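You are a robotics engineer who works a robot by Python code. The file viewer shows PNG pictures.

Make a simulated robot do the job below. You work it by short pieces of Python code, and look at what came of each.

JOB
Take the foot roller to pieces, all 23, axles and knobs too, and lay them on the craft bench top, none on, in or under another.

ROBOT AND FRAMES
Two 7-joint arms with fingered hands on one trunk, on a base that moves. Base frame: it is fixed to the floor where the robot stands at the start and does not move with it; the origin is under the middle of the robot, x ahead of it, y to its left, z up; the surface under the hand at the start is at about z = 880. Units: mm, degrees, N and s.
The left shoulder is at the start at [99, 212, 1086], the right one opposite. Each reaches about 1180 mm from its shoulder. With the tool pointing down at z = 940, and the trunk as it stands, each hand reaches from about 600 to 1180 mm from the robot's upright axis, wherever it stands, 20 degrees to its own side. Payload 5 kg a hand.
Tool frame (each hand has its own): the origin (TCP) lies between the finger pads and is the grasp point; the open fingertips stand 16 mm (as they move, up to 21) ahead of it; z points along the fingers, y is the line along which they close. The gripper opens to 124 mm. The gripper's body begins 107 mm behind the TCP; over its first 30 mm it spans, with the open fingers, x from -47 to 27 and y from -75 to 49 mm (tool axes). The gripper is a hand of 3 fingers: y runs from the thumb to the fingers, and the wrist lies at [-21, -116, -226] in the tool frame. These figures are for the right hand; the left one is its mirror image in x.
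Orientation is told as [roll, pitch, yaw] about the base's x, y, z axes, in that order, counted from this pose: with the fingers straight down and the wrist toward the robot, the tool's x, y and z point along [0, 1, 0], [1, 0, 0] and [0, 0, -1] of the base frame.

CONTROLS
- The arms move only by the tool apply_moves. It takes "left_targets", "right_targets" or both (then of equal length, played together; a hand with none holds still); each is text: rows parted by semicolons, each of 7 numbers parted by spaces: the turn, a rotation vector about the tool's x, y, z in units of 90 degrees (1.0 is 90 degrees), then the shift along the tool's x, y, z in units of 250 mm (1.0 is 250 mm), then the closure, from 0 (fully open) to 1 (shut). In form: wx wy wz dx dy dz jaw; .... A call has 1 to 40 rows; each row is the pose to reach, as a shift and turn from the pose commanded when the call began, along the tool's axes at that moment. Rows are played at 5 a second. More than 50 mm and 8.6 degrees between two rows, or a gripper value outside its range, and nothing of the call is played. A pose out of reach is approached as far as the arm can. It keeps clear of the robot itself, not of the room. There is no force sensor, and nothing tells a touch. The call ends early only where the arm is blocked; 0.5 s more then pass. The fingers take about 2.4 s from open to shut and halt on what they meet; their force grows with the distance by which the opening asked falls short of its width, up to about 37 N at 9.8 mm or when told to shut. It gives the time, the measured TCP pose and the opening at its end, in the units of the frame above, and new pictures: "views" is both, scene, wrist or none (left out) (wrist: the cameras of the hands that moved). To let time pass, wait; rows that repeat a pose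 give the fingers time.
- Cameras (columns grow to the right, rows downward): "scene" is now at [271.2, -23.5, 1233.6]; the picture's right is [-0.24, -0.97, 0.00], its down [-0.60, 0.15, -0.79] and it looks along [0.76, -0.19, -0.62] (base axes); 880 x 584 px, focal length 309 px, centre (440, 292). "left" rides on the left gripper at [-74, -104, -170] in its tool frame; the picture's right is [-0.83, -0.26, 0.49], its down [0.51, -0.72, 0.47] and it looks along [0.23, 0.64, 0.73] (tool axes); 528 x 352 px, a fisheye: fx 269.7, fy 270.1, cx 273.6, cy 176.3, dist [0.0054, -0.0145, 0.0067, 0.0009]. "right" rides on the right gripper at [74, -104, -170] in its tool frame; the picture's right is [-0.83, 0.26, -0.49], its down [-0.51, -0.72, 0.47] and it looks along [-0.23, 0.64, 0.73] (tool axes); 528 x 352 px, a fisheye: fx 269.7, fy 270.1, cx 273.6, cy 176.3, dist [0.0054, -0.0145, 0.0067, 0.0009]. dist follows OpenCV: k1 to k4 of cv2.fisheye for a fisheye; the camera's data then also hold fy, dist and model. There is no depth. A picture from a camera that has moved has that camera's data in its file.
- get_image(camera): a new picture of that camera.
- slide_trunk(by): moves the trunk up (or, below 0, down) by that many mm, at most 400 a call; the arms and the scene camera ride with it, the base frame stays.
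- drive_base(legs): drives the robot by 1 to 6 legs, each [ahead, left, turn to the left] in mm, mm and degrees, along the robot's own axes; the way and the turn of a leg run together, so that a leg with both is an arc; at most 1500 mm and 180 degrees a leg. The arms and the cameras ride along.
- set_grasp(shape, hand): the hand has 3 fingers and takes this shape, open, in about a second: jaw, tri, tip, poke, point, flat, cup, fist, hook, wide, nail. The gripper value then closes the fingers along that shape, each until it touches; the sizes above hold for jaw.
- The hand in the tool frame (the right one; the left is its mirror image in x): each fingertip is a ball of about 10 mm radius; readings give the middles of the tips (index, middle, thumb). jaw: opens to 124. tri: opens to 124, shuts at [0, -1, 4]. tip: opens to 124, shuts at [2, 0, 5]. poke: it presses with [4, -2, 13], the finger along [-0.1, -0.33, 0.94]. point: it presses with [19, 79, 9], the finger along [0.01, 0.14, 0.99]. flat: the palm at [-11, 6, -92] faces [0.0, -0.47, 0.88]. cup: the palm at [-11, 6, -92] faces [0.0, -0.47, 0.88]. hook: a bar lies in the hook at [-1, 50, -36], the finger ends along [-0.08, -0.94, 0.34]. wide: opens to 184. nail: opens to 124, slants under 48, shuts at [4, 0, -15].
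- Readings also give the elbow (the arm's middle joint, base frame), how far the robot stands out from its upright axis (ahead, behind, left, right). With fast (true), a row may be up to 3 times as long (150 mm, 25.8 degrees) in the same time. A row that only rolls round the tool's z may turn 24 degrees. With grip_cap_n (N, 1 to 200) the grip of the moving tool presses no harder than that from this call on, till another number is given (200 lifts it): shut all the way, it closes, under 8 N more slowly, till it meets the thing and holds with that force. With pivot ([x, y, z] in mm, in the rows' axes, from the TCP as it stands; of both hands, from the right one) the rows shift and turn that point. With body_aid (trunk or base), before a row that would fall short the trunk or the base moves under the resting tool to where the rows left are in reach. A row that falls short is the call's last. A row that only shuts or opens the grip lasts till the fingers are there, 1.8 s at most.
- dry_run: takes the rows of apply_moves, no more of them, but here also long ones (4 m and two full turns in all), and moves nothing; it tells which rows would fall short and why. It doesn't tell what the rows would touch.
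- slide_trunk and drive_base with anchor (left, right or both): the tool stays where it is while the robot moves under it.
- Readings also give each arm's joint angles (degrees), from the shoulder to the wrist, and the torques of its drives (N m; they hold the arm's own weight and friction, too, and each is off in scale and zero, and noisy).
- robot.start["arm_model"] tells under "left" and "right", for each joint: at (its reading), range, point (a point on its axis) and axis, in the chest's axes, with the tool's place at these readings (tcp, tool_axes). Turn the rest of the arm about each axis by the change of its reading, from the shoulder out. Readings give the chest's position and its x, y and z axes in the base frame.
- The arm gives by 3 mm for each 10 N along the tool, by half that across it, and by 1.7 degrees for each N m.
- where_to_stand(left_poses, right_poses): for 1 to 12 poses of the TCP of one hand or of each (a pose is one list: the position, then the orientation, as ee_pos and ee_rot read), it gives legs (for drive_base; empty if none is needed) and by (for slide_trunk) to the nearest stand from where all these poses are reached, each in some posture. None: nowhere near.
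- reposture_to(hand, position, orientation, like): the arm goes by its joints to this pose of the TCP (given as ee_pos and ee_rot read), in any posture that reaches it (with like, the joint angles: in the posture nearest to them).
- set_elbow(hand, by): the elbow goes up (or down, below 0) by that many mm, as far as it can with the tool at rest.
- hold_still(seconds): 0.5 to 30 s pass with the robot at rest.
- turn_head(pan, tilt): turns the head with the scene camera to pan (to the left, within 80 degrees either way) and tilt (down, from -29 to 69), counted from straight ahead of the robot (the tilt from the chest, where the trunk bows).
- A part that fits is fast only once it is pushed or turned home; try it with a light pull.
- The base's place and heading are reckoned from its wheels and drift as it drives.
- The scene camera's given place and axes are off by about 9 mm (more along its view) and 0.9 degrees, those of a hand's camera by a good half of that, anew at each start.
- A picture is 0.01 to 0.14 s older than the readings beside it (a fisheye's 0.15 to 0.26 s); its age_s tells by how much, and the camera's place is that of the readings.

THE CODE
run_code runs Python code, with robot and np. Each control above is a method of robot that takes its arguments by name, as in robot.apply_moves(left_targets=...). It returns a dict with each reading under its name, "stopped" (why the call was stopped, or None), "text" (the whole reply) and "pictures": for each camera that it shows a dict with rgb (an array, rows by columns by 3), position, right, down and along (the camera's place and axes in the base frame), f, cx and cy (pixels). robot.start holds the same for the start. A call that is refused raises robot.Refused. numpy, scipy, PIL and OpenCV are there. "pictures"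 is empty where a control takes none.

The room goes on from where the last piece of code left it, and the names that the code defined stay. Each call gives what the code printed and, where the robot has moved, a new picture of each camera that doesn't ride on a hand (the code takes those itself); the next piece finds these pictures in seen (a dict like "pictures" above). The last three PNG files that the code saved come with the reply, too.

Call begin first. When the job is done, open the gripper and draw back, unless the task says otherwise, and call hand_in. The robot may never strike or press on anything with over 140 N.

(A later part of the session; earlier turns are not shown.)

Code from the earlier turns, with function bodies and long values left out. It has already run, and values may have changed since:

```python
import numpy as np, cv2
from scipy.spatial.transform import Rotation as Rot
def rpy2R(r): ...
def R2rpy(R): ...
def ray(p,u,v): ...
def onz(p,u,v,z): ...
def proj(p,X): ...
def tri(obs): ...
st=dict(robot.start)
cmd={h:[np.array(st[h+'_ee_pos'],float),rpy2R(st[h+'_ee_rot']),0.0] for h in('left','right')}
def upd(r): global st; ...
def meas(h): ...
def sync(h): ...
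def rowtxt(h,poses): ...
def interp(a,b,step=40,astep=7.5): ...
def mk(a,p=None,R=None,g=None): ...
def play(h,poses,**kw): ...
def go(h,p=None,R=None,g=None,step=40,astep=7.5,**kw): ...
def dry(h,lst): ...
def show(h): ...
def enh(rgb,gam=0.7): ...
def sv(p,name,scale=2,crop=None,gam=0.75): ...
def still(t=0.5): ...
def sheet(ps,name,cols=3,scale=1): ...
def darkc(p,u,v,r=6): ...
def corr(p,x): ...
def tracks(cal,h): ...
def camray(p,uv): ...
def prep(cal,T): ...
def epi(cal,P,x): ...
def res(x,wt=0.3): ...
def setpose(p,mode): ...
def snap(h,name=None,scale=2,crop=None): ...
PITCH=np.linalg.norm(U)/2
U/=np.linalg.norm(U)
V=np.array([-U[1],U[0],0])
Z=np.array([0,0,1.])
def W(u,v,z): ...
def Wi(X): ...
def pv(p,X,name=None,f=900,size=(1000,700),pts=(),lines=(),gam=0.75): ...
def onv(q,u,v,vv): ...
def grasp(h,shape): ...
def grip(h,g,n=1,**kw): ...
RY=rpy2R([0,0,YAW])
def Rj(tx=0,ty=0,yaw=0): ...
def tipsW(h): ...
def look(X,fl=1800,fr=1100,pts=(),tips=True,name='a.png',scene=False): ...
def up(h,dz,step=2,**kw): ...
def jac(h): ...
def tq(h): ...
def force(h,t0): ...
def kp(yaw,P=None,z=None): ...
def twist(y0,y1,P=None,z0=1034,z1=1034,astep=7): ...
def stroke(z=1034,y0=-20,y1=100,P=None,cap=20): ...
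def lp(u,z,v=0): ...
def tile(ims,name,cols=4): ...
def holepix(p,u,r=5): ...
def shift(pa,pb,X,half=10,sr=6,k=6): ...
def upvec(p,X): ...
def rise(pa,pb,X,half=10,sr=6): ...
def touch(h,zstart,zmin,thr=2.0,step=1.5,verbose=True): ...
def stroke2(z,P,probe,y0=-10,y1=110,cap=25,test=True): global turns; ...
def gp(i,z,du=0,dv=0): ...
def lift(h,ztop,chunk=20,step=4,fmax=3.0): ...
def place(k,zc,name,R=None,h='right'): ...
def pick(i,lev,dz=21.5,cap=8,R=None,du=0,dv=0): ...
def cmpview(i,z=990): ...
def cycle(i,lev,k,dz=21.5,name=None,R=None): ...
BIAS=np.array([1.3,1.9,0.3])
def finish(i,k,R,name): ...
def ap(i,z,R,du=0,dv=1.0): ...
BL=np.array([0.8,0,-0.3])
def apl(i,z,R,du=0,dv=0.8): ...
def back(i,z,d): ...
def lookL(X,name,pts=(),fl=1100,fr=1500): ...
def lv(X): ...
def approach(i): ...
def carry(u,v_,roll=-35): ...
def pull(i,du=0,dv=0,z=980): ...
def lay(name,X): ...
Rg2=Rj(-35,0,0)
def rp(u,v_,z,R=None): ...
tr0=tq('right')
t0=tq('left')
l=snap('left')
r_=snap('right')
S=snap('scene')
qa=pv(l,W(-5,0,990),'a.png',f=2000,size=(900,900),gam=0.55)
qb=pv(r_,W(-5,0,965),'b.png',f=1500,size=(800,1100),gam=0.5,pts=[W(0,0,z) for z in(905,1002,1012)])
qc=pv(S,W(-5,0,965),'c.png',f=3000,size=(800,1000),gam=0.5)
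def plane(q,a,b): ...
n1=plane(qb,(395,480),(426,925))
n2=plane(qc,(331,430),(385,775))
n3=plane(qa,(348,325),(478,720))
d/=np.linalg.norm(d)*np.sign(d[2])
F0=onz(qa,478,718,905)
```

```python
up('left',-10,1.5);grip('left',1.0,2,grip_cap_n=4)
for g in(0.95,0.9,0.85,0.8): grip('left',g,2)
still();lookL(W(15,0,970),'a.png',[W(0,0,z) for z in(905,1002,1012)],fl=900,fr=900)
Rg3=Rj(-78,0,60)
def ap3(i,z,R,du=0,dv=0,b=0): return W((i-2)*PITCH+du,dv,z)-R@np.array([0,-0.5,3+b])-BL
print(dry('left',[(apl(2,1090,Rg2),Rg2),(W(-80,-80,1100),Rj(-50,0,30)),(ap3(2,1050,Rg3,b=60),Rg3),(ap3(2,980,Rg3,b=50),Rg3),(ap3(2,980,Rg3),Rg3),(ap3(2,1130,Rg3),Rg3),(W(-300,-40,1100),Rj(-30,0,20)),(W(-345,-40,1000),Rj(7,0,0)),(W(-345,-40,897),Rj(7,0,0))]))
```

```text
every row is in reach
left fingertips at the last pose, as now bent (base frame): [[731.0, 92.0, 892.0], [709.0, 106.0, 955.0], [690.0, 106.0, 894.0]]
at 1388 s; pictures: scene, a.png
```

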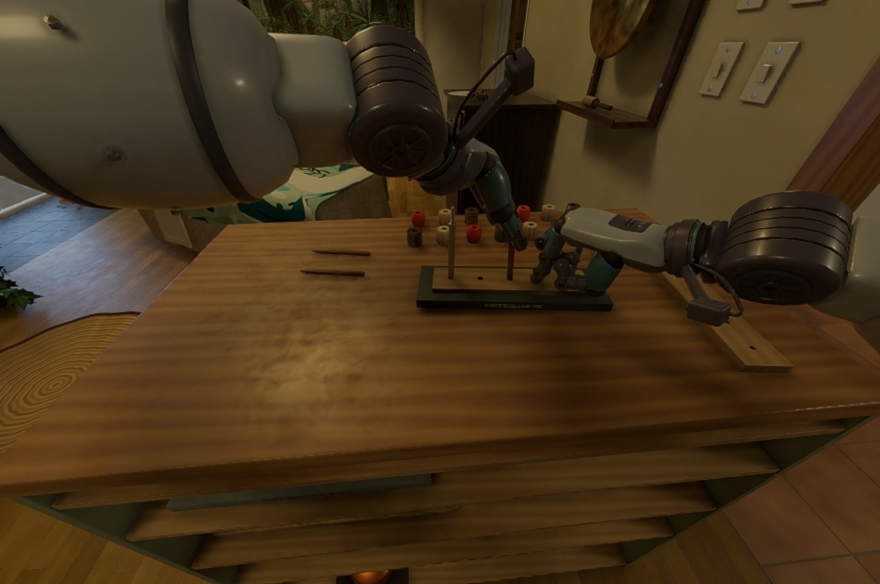

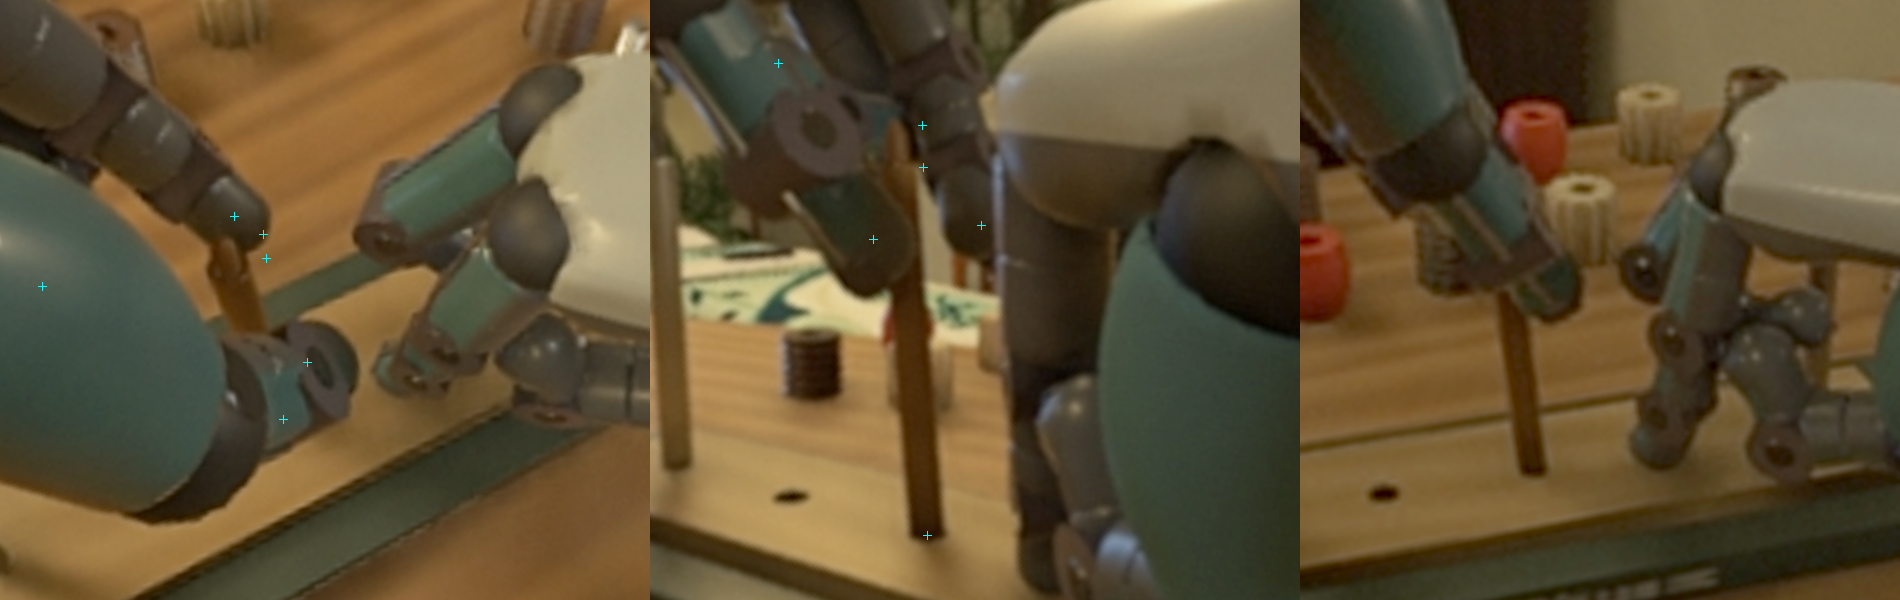

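```python
l=snap('left');r_=snap('right')
qa=pv(l,W(15,0,970),f=900,size=(650,600));qb=pv(r_,W(15,0,970),f=900,size=(650,600))
T,e=tri([(qa,226,243),(qb,896-650,123)]);print(Wi(T),e)
top=Wi(T);fr=(985-905)/(top[2]-905);du,dv=top[0]*fr,top[1]*fr;print(du,dv)
pt=apl(2,985,Rg2,du=du,dv=dv-1.2)
go('left',pt,step=2);still();show('left')
grip('left',0.88);grip('left',1.0,2,grip_cap_n=10);still();print(st['left_finger_gap'],st['left_fingertips'])
t0=tq('left')
for k in range(3):
    up('left',1.5,1.5);still();F=force('left',t0);print(F,st['left_finger_gap'],meas('left')[0]-cmd['left'][0])
    if F[2]>6 or st['left_finger_gap']<1.5: break
lookL(W(15,0,970),'b.png',fl=900,fr=900)
```

```text
[  -8.4    1.  1012.7] [0.2 0.2]
-6.219915813254068 0.7332243400111678
left t 1389.4 pos [654.0, -233.9, 988.3] rot [-34.9, -0.2, -16.6] gap 25.0 err [ 1.4 -0.3  0.6] q [142.7, 24.8, -94.0, 114.1, 68.9, -48.8, 98.1] elb [538.1, 380.4, 1175.2]
9.4 [[-3.2, 12.2, 4.4], [13.2, -4.5, -70.5], [-0.1, -12.3, 4.2]]
[-0.6  1.2  0.6] 9.4 [ 1.2 -0.1 -1.4]
[-0.7  1.6  0.8] 9.4 [ 2.1  0.8 -0.3]
[-0.5  0.3  0.2] 9.4 [ 1.6 -0.6  1.6]
at 1396 s; pictures: scene, b.png
```

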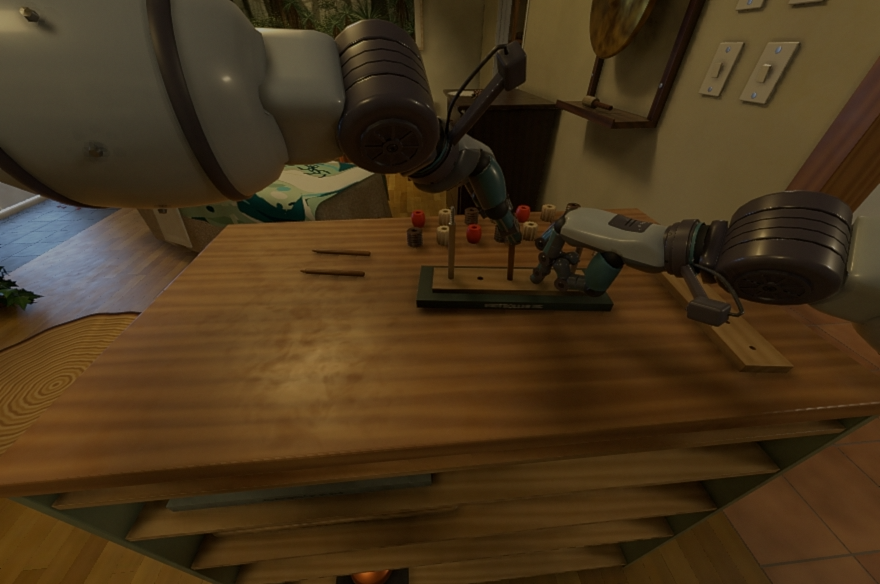

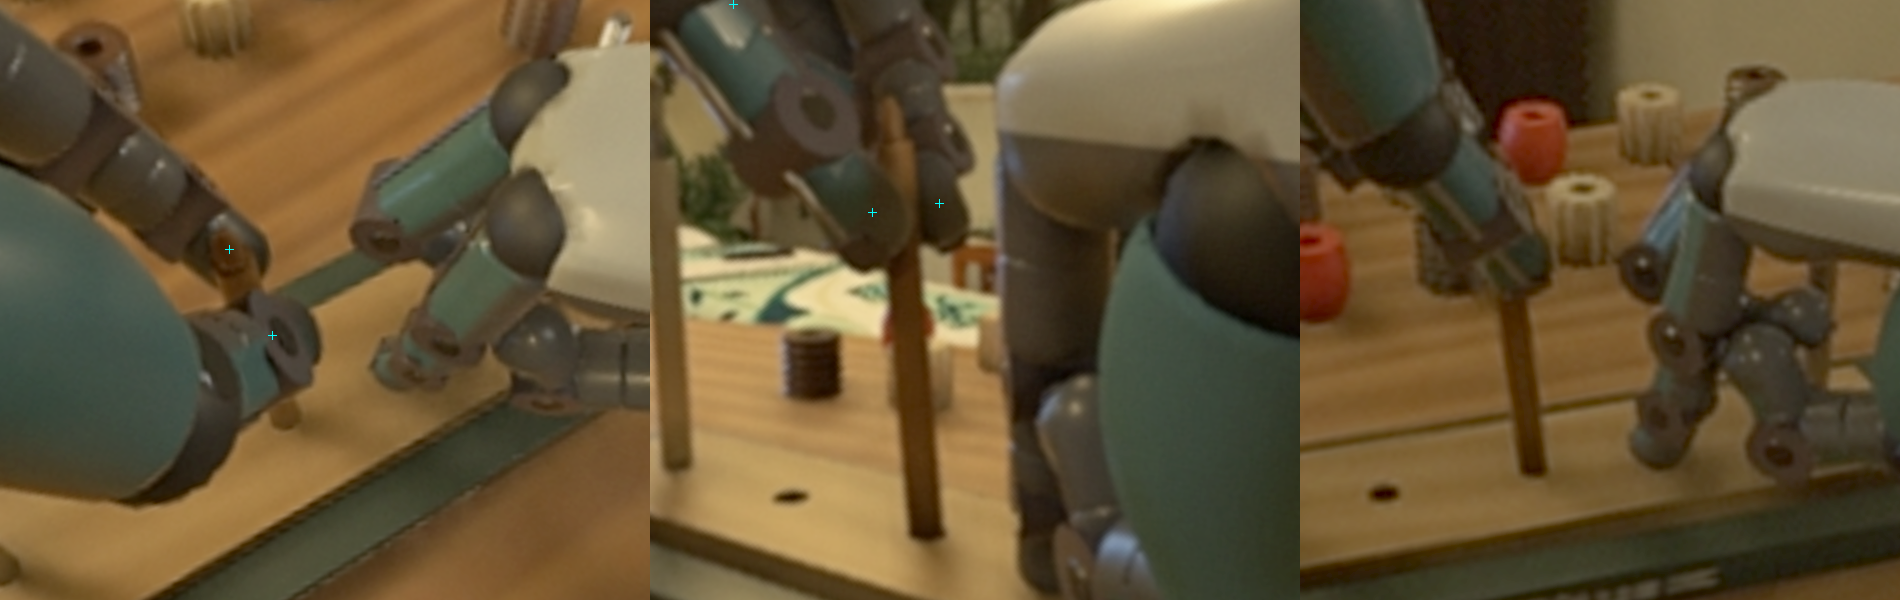

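```python
go('left',cmd['left'][0]+20*Z-1.5*U,step=2);still();print(force('left',t0),st['left_finger_gap'])
lookL(W(15,0,970),'a.png',fl=900,fr=900)
go('right',*rp(40,-4,915),step=3);go('right',*rp(70,-50,960),step=12);go('right',*rp(170,-90,1040),step=25)
up('left',125,20)
Rl2=Rj(52,0,-90)
t=dry('left',[(W(-440,-20,1100),Rj(0,0,-45)),(W(-440,-20,1000),Rl2),(W(-440,-20,893),Rl2)]);print(t)
go('left',W(-440,-20,1100),Rj(0,0,-45),step=25,astep=5);go('left',W(-440,-20,1000),Rl2,step=25,astep=5);go('left',W(-440,-20,930),step=15);still();show('left')
tile([lv(W(-440,15,910))],'b.png',1)
```

```text
[ 0.3 -0.4 -0.5] 9.4
every row is in reach
left fingertips at the last pose, as now bent (base frame): [[756.0, 172.0, 887.0], [712.0, 200.0, 947.0], [764.0, 196.0, 891.0]]
left t 1415.7 pos [757.8, 183.8, 929.4] rot [51.8, -0.1, -106.7] gap 8.5 err [ 0.6 -0.6 -0.6] q [115.0, 68.1, -72.8, 116.5, 106.6, -38.8, -85.3] elb [314.1, 644.3, 1030.7]
at 1416 s; pictures: scene, a.png, b.png
```

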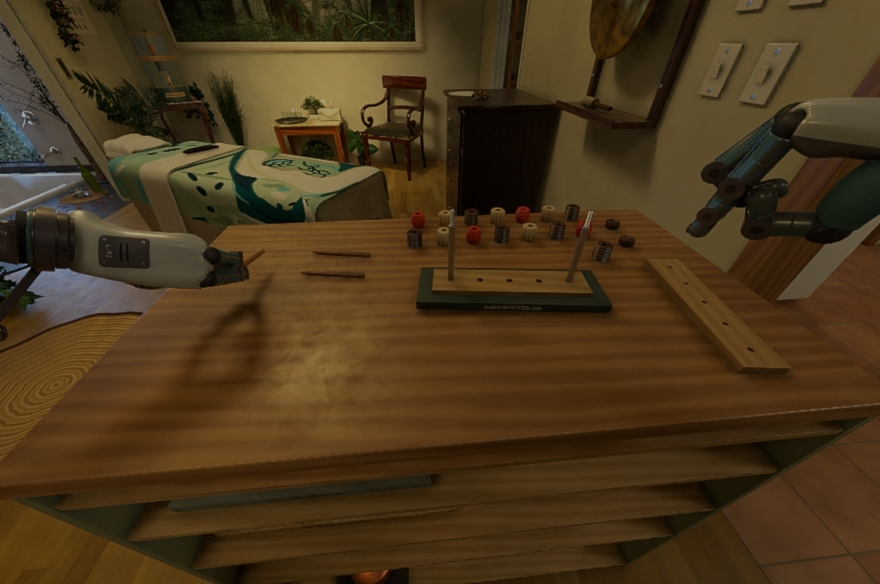

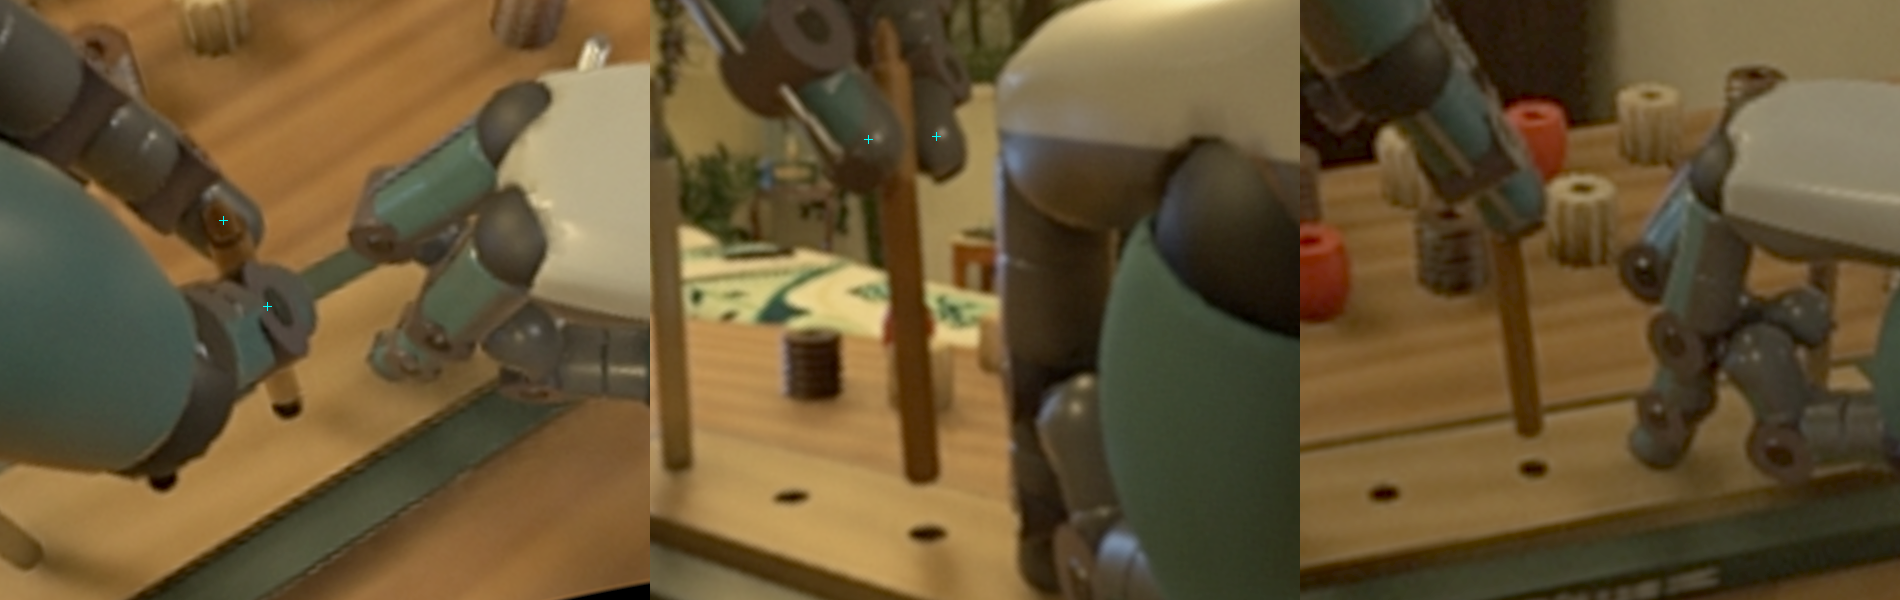

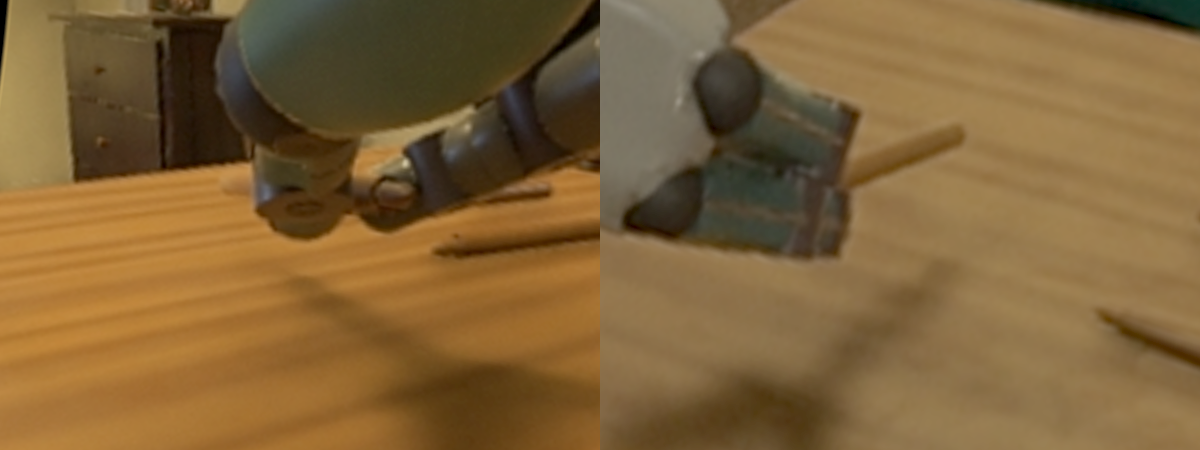

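```python
lay('ax2',W(-440,15,885));show('left')
```

```text
(899.5 900.1 -0.6) (898.0 897.6 -0.5) (896.5 896.1 -0.4) (895.0 895.7 -3.0)
left t 1432.1 pos [755.7, 184.1, 945.6] rot [51.8, -0.1, -106.7] gap 21.4 err [-1.5 -0.3 -0.1] q [115.5, 67.8, -71.6, 116.4, 106.7, -40.2, -84.3] elb [311.2, 642.1, 1037.1]
at 1432 s; pictures: scene, a.png
```

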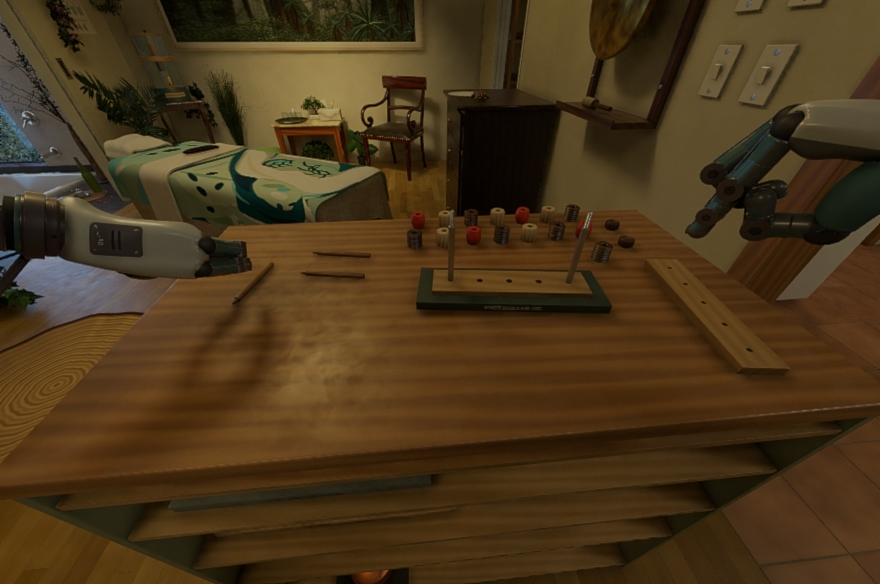

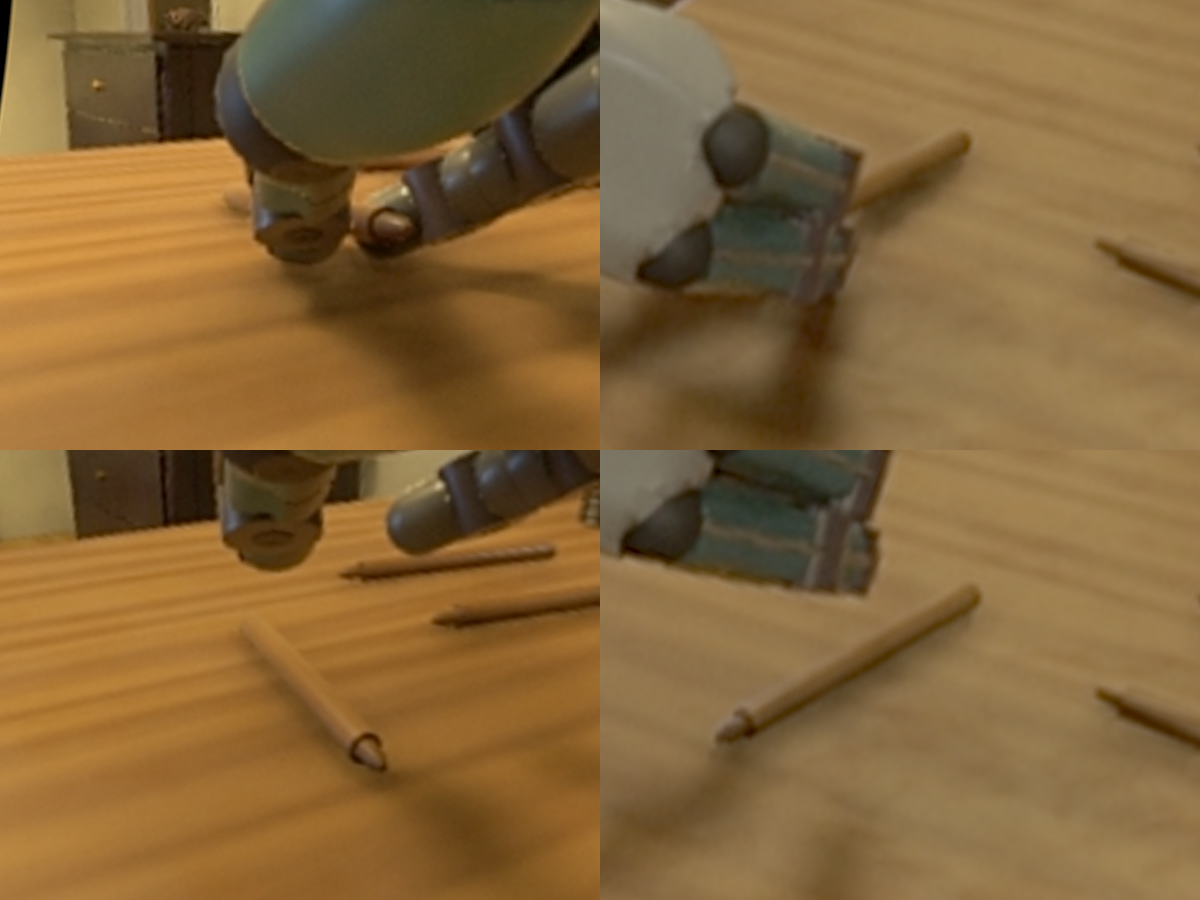

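```python
go('left',W(-440,-20,1050),step=25);go('left',W(-330,20,1080),Rj(0,-30,-78),step=25,astep=6);grasp('left','poke')
RLo2=Rj(0,-45,-75)
t=dry('left',[(W(-280,45,1000),RLo2),(W(-280,45,950),RLo2)]);print(t)
go('left',W(-280,45,1000),RLo2,step=20);show('left')
r=robot.set_elbow(hand='left',by=60);upd(r);go('left',W(-280,45,955),step=10);show('left')
go('right',W(170,-60,1090),Rj(0,-10,25),step=25);grasp('right','tip');grip('right',0.72)
go('right',ap(0,1085,RY,dv=0),RY,step=30);go('right',ap(0,1045,RY,dv=0),step=15);go('right',ap(0,988,RY,dv=0),step=8);still();show('right')
look(W(-2*PITCH,0,965),fl=1400,fr=900,scene=True,name='a.png',pts=[W(-2*PITCH,0,z) for z in(905,1002,1025)]);
```

```text
every row is in reach
left fingertips at the last pose, as now bent (base frame): [[770.0, 8.0, 948.0], [788.0, 51.0, 983.0], [756.0, 44.0, 980.0]]
left t 1439.1 pos [774.6, 11.7, 999.7] rot [-0.3, -45.2, -91.6] gap 0.1 err [ 1.  -0.8 -0.3] q [108.7, 42.6, -60.5, 90.2, 143.5, -54.8, -63.5] elb [465.3, 509.6, 962.0]
left t 1441.7 pos [774.6, 11.3, 954.1] rot [-0.4, -45.2, -91.6] gap 0.1 err [ 1.  -1.2 -0.9] q [109.4, 44.0, -67.6, 90.1, 149.2, -52.1, -71.1] elb [457.5, 521.9, 966.6]
right t 1453.8 pos [677.5, -151.6, 992.5] rot [0.2, 0.1, -16.5] gap 36.5 err [0.8 1.6 0.8] q [-8.8, 134.3, 60.2, 125.5, 78.7, -76.8, 94.1] elb [372.8, -531.2, 1298.7]
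at 1454 s; pictures: scene, a.png
```

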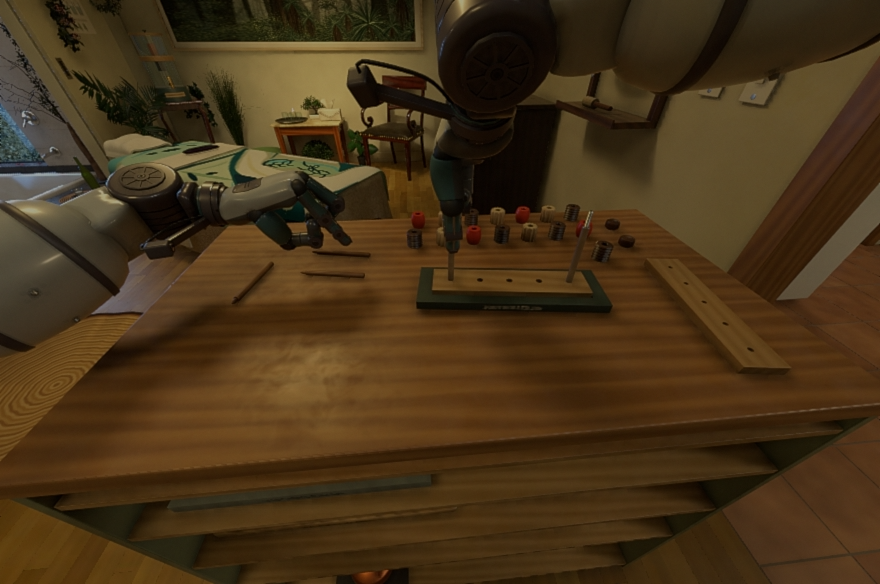

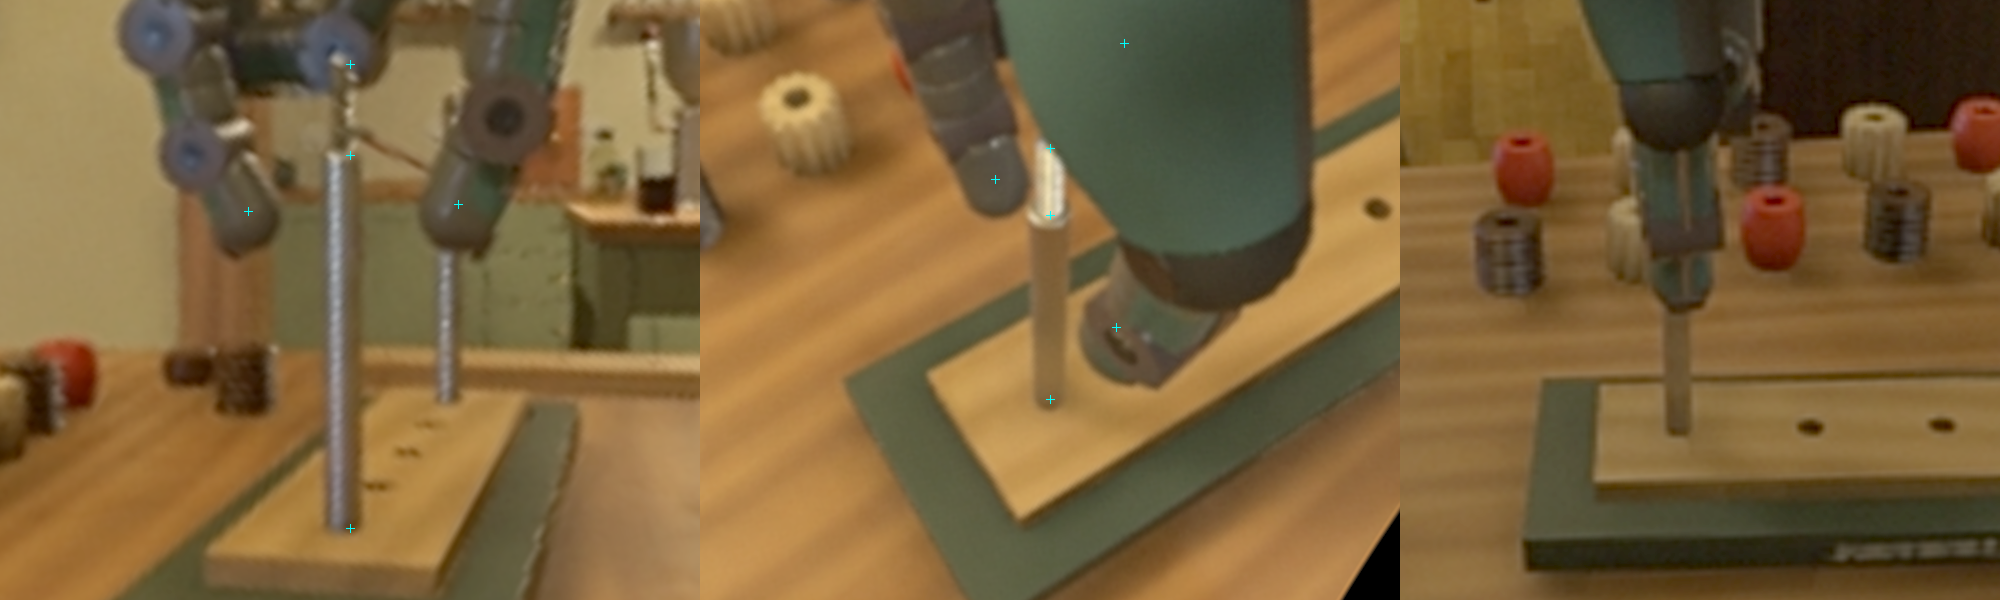

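```python
go('right',ap(0,988,RY,du=-0.5,dv=1.0),step=2)
grip('right',0.85);grip('right',1.0,2,grip_cap_n=12);still();print(st['right_finger_gap'],st['right_fingertips'])
PA,RA=cmd['right'][0].copy(),cmd['right'][1].copy();PIV=W(125.5,0,890)-BIAS;ang=0
def arc(a1,da=0.8):
    global ang
    n=int(np.ceil(abs(a1-ang)/da));ps=[]
    for a in np.linspace(ang,a1,n+1)[1:]:
        Q=Rot.from_rotvec(V*np.radians(a)).as_matrix();ps.append((PIV+Q@(PA-PIV),Q@RA,cmd['right'][2]))
    ang=a1;return play('right',ps)
Q=Rot.from_rotvec(V*np.radians(28)).as_matrix();print(Wi(PIV+Q@(PA-PIV)),dry('right',[(PIV+Q@(PA-PIV),Q@RA)]))
t0=tq('right');arc(8,0.5);still();print(force('right',t0),st['right_finger_gap']);show('right')
look(W(-60,0,950),fl=1400,fr=700,scene=True,name='a.png');
```

```text
3.7 [[3.4, 9.8, 5.7], [-13.1, -4.4, -70.7], [-0.2, -14.1, 3.1]]
[ -20.1    0.8 1083.8] every row is in reach
right fingertips at the last pose, as now bent (base frame): [[669.0, -220.0, 1080.0], [641.0, -264.0, 1140.0], [645.0, -217.0, 1082.0]]
[ 2.9  1.9 -1. ] 3.7
right t 1462.2 pos [674.1, -166.3, 1021.9] rot [8.0, -0.1, -16.8] gap 3.7 err [1.  2.4 0.3] q [-6.6, 127.8, 61.4, 126.5, 80.0, -73.0, 93.0] elb [336.5, -569.5, 1280.9]
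at 1462 s; pictures: scene, a.png
```

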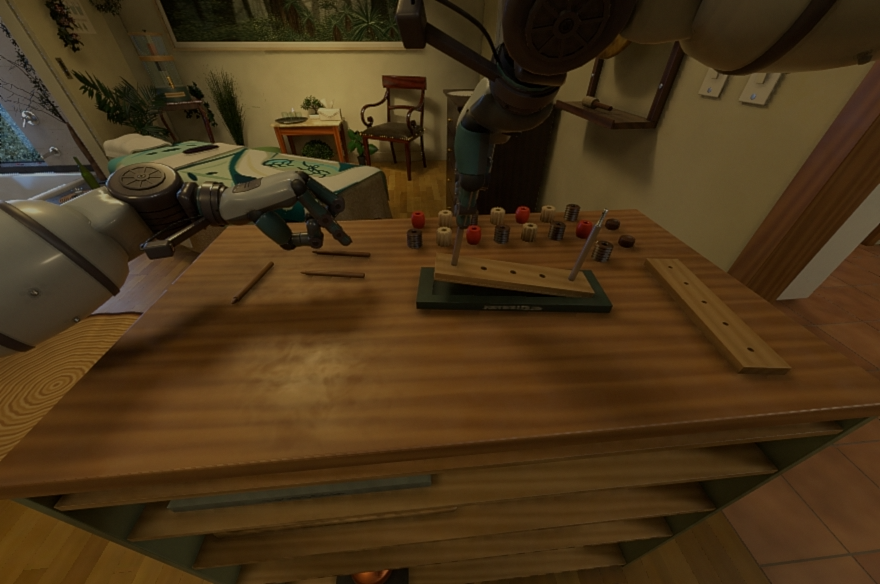

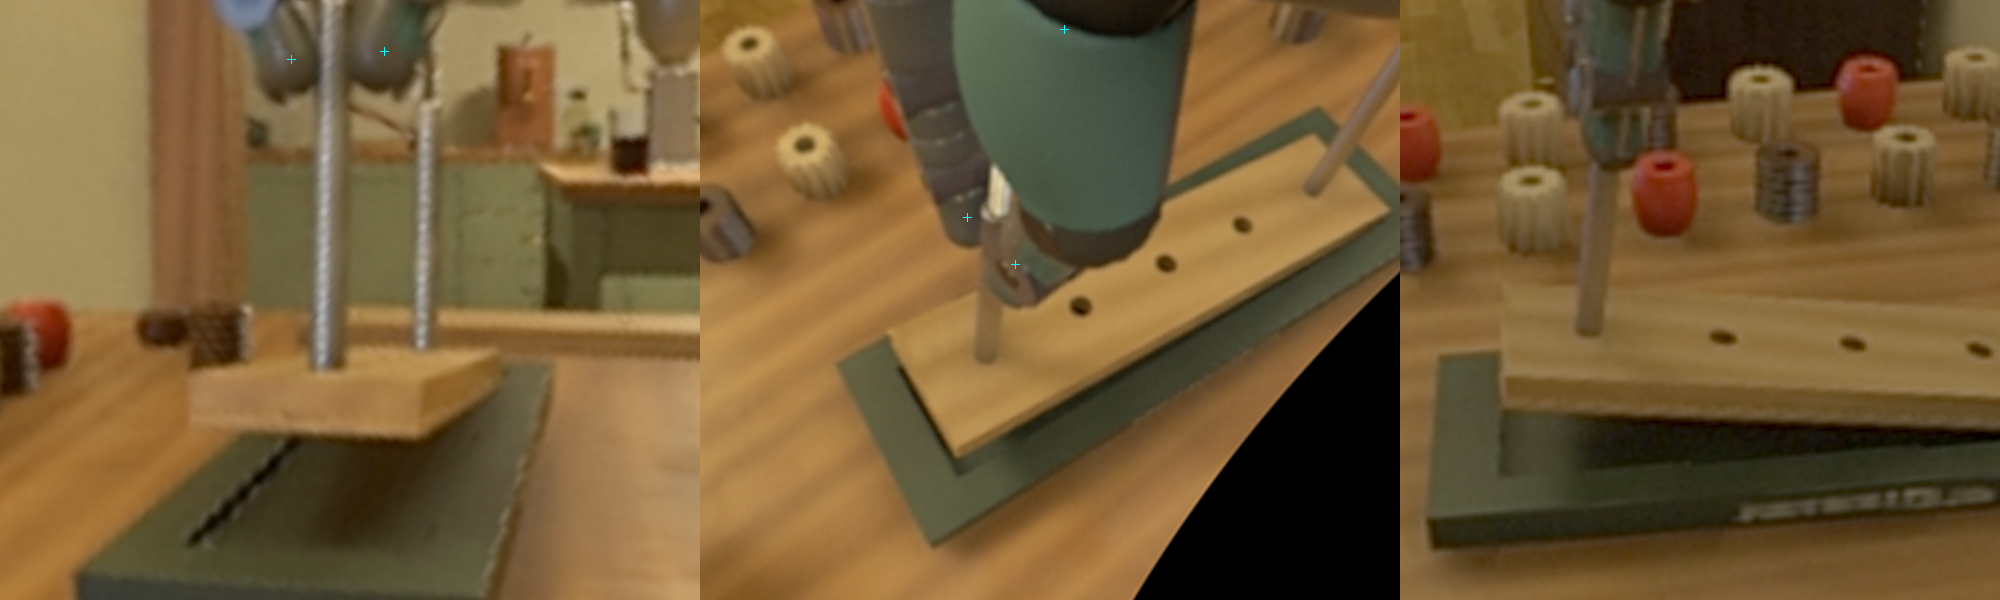

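```python
arc(15,0.6);still();print(st['right_finger_gap'],st['right_fingertips'])
if st['right_finger_gap']>2: arc(22,0.6);still();print(st['right_finger_gap'],st['right_fingertips'])
l=snap('left');pv(l,W(-40,0,955),'a.png',f=2400,size=(1000,1100),gam=0.55)
pv(snap('scene'),W(0,0,965),'b.png',f=2000,size=(1400,900),gam=0.55);
```

```text
3.7 [[3.4, 9.8, 5.7], [-13.4, -2.6, -69.9], [1.5, -14.1, 3.4]]
4.7 [[3.3, 9.9, 5.2], [-13.4, -2.6, -69.9], [1.5, -14.1, 3.4]]
at 1469 s; pictures: scene, a.png, b.png
```

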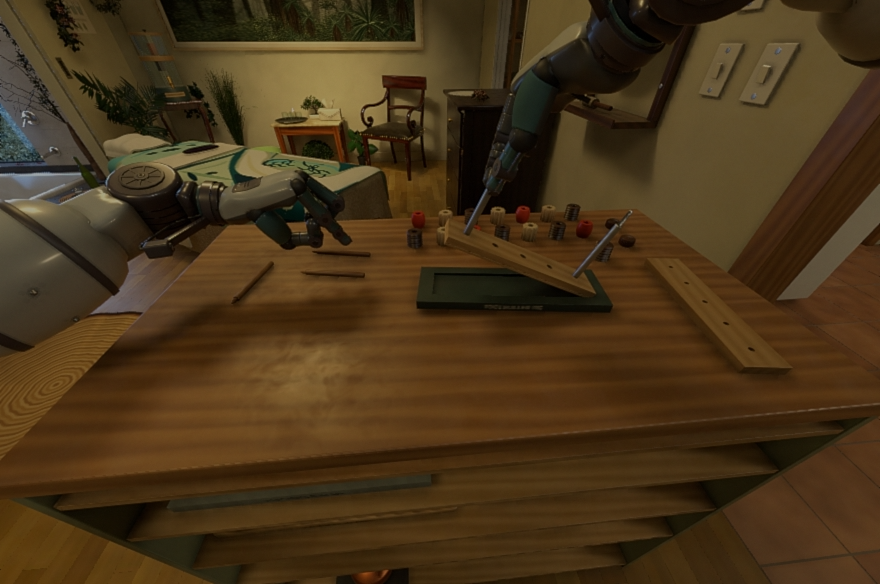

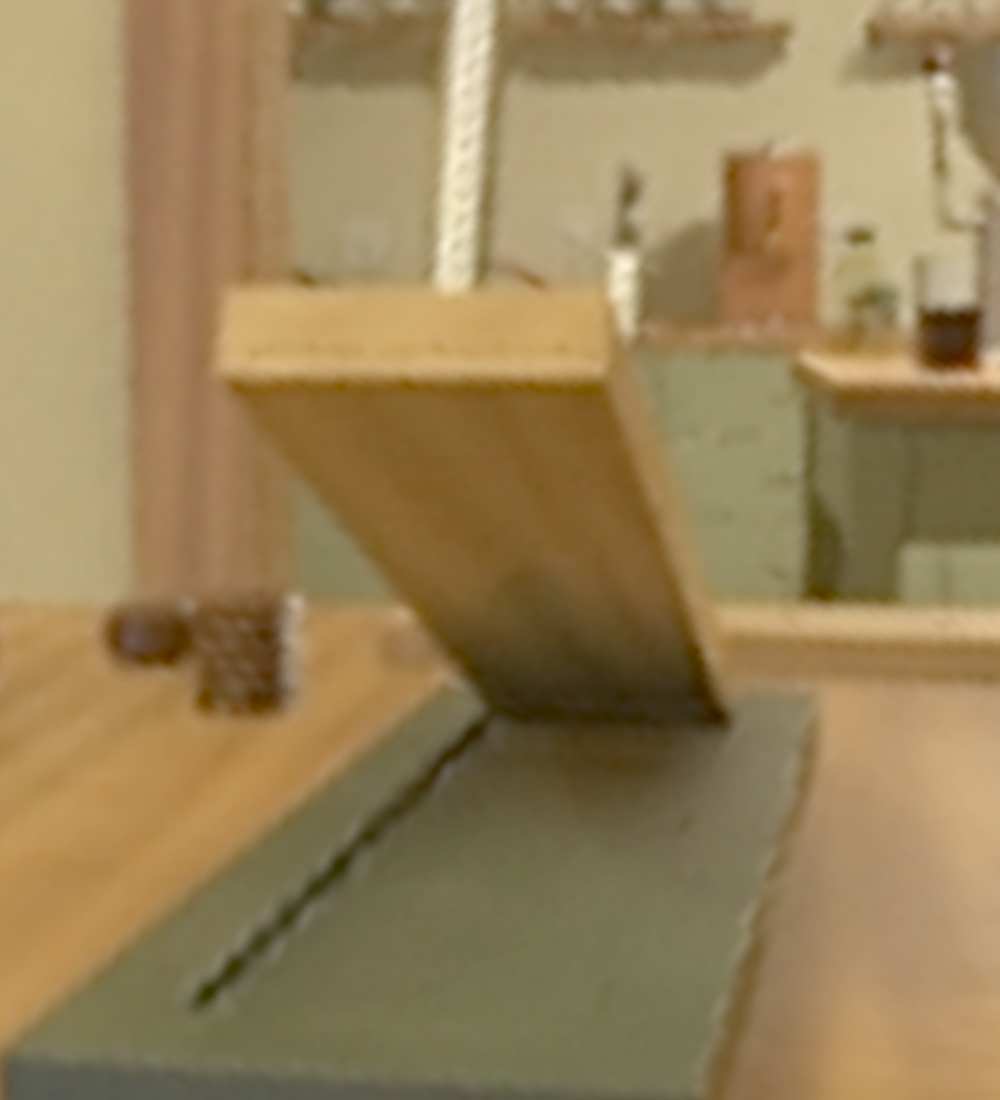

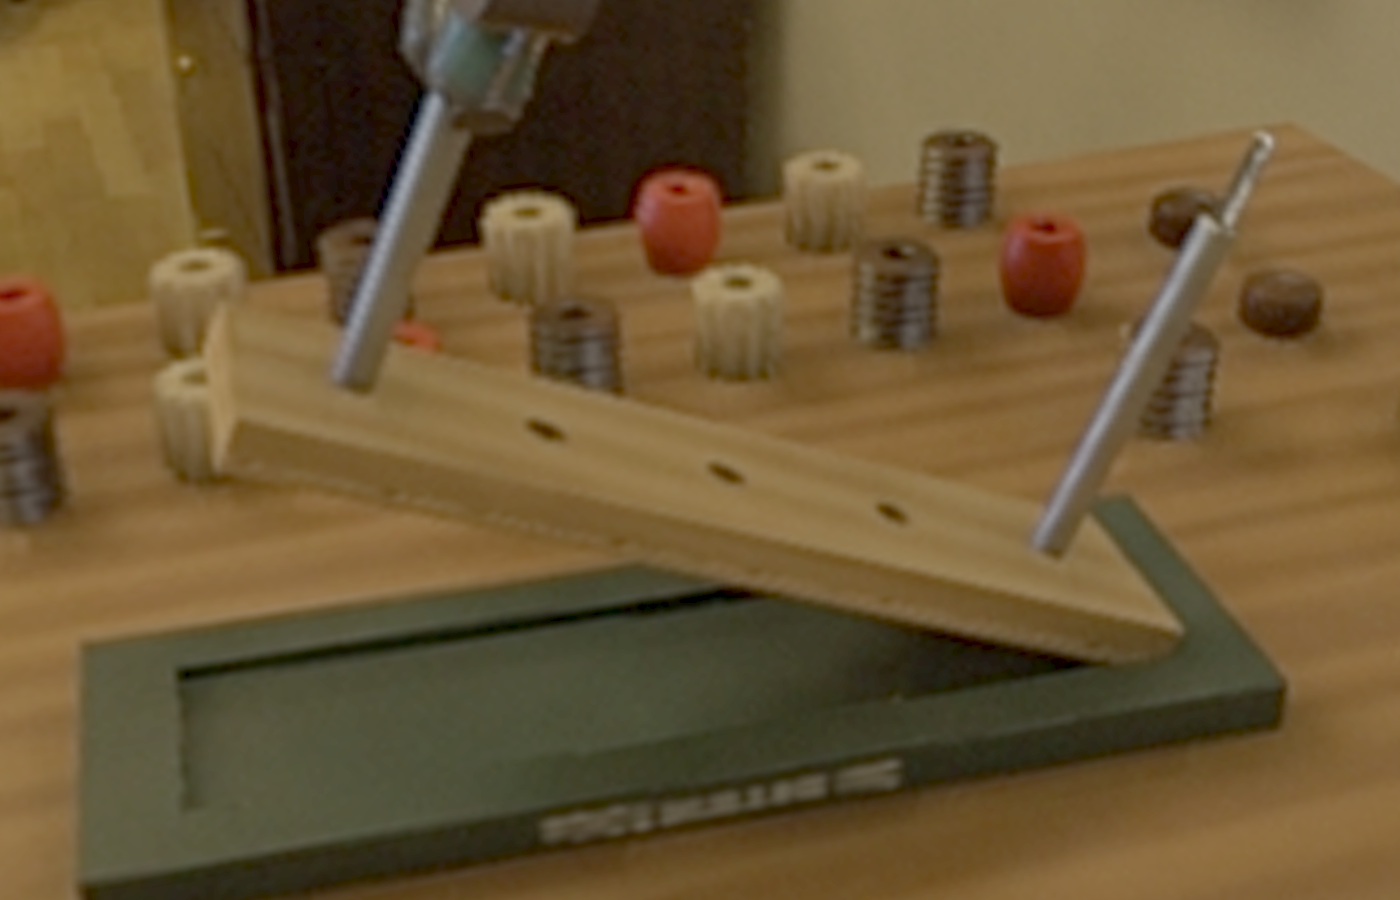

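```python
arc(3,0.7);still();look(W(-60,0,930),fl=1400,fr=700,scene=True,name='c.png');arc(0,0.3);up('right',-0.5,1);still();show('right')
grip('right',0.88,2);grip('right',0.72,2);go('right',ap(0,1085,RY),step=12)
go('right',W(60,-20,1085),Rj(0,0,10),step=30)
t=dry('right',[(W(178,60,1085),Rj(0,0,0)),(W(178,50,960),Rj(0,0,0))]);print(t)
pv(snap('scene'),W(0,0,965),'b.png',f=2000,size=(1400,900),gam=0.55);
```

```text
right t 1478.2 pos [678.3, -149.9, 991.9] rot [0.3, -0.1, -16.8] gap 3.6 err [0.5 3.1 0.7] q [-8.4, 134.6, 59.8, 125.2, 78.8, -76.6, 94.4] elb [374.6, -532.5, 1301.9]
every row is in reach
right fingertips at the last pose, as now bent (base frame): [[674.0, -431.0, 955.0], [640.0, -437.0, 1016.0], [621.0, -418.0, 957.0]]
at 1485 s; pictures: scene, c.png, b.png
```

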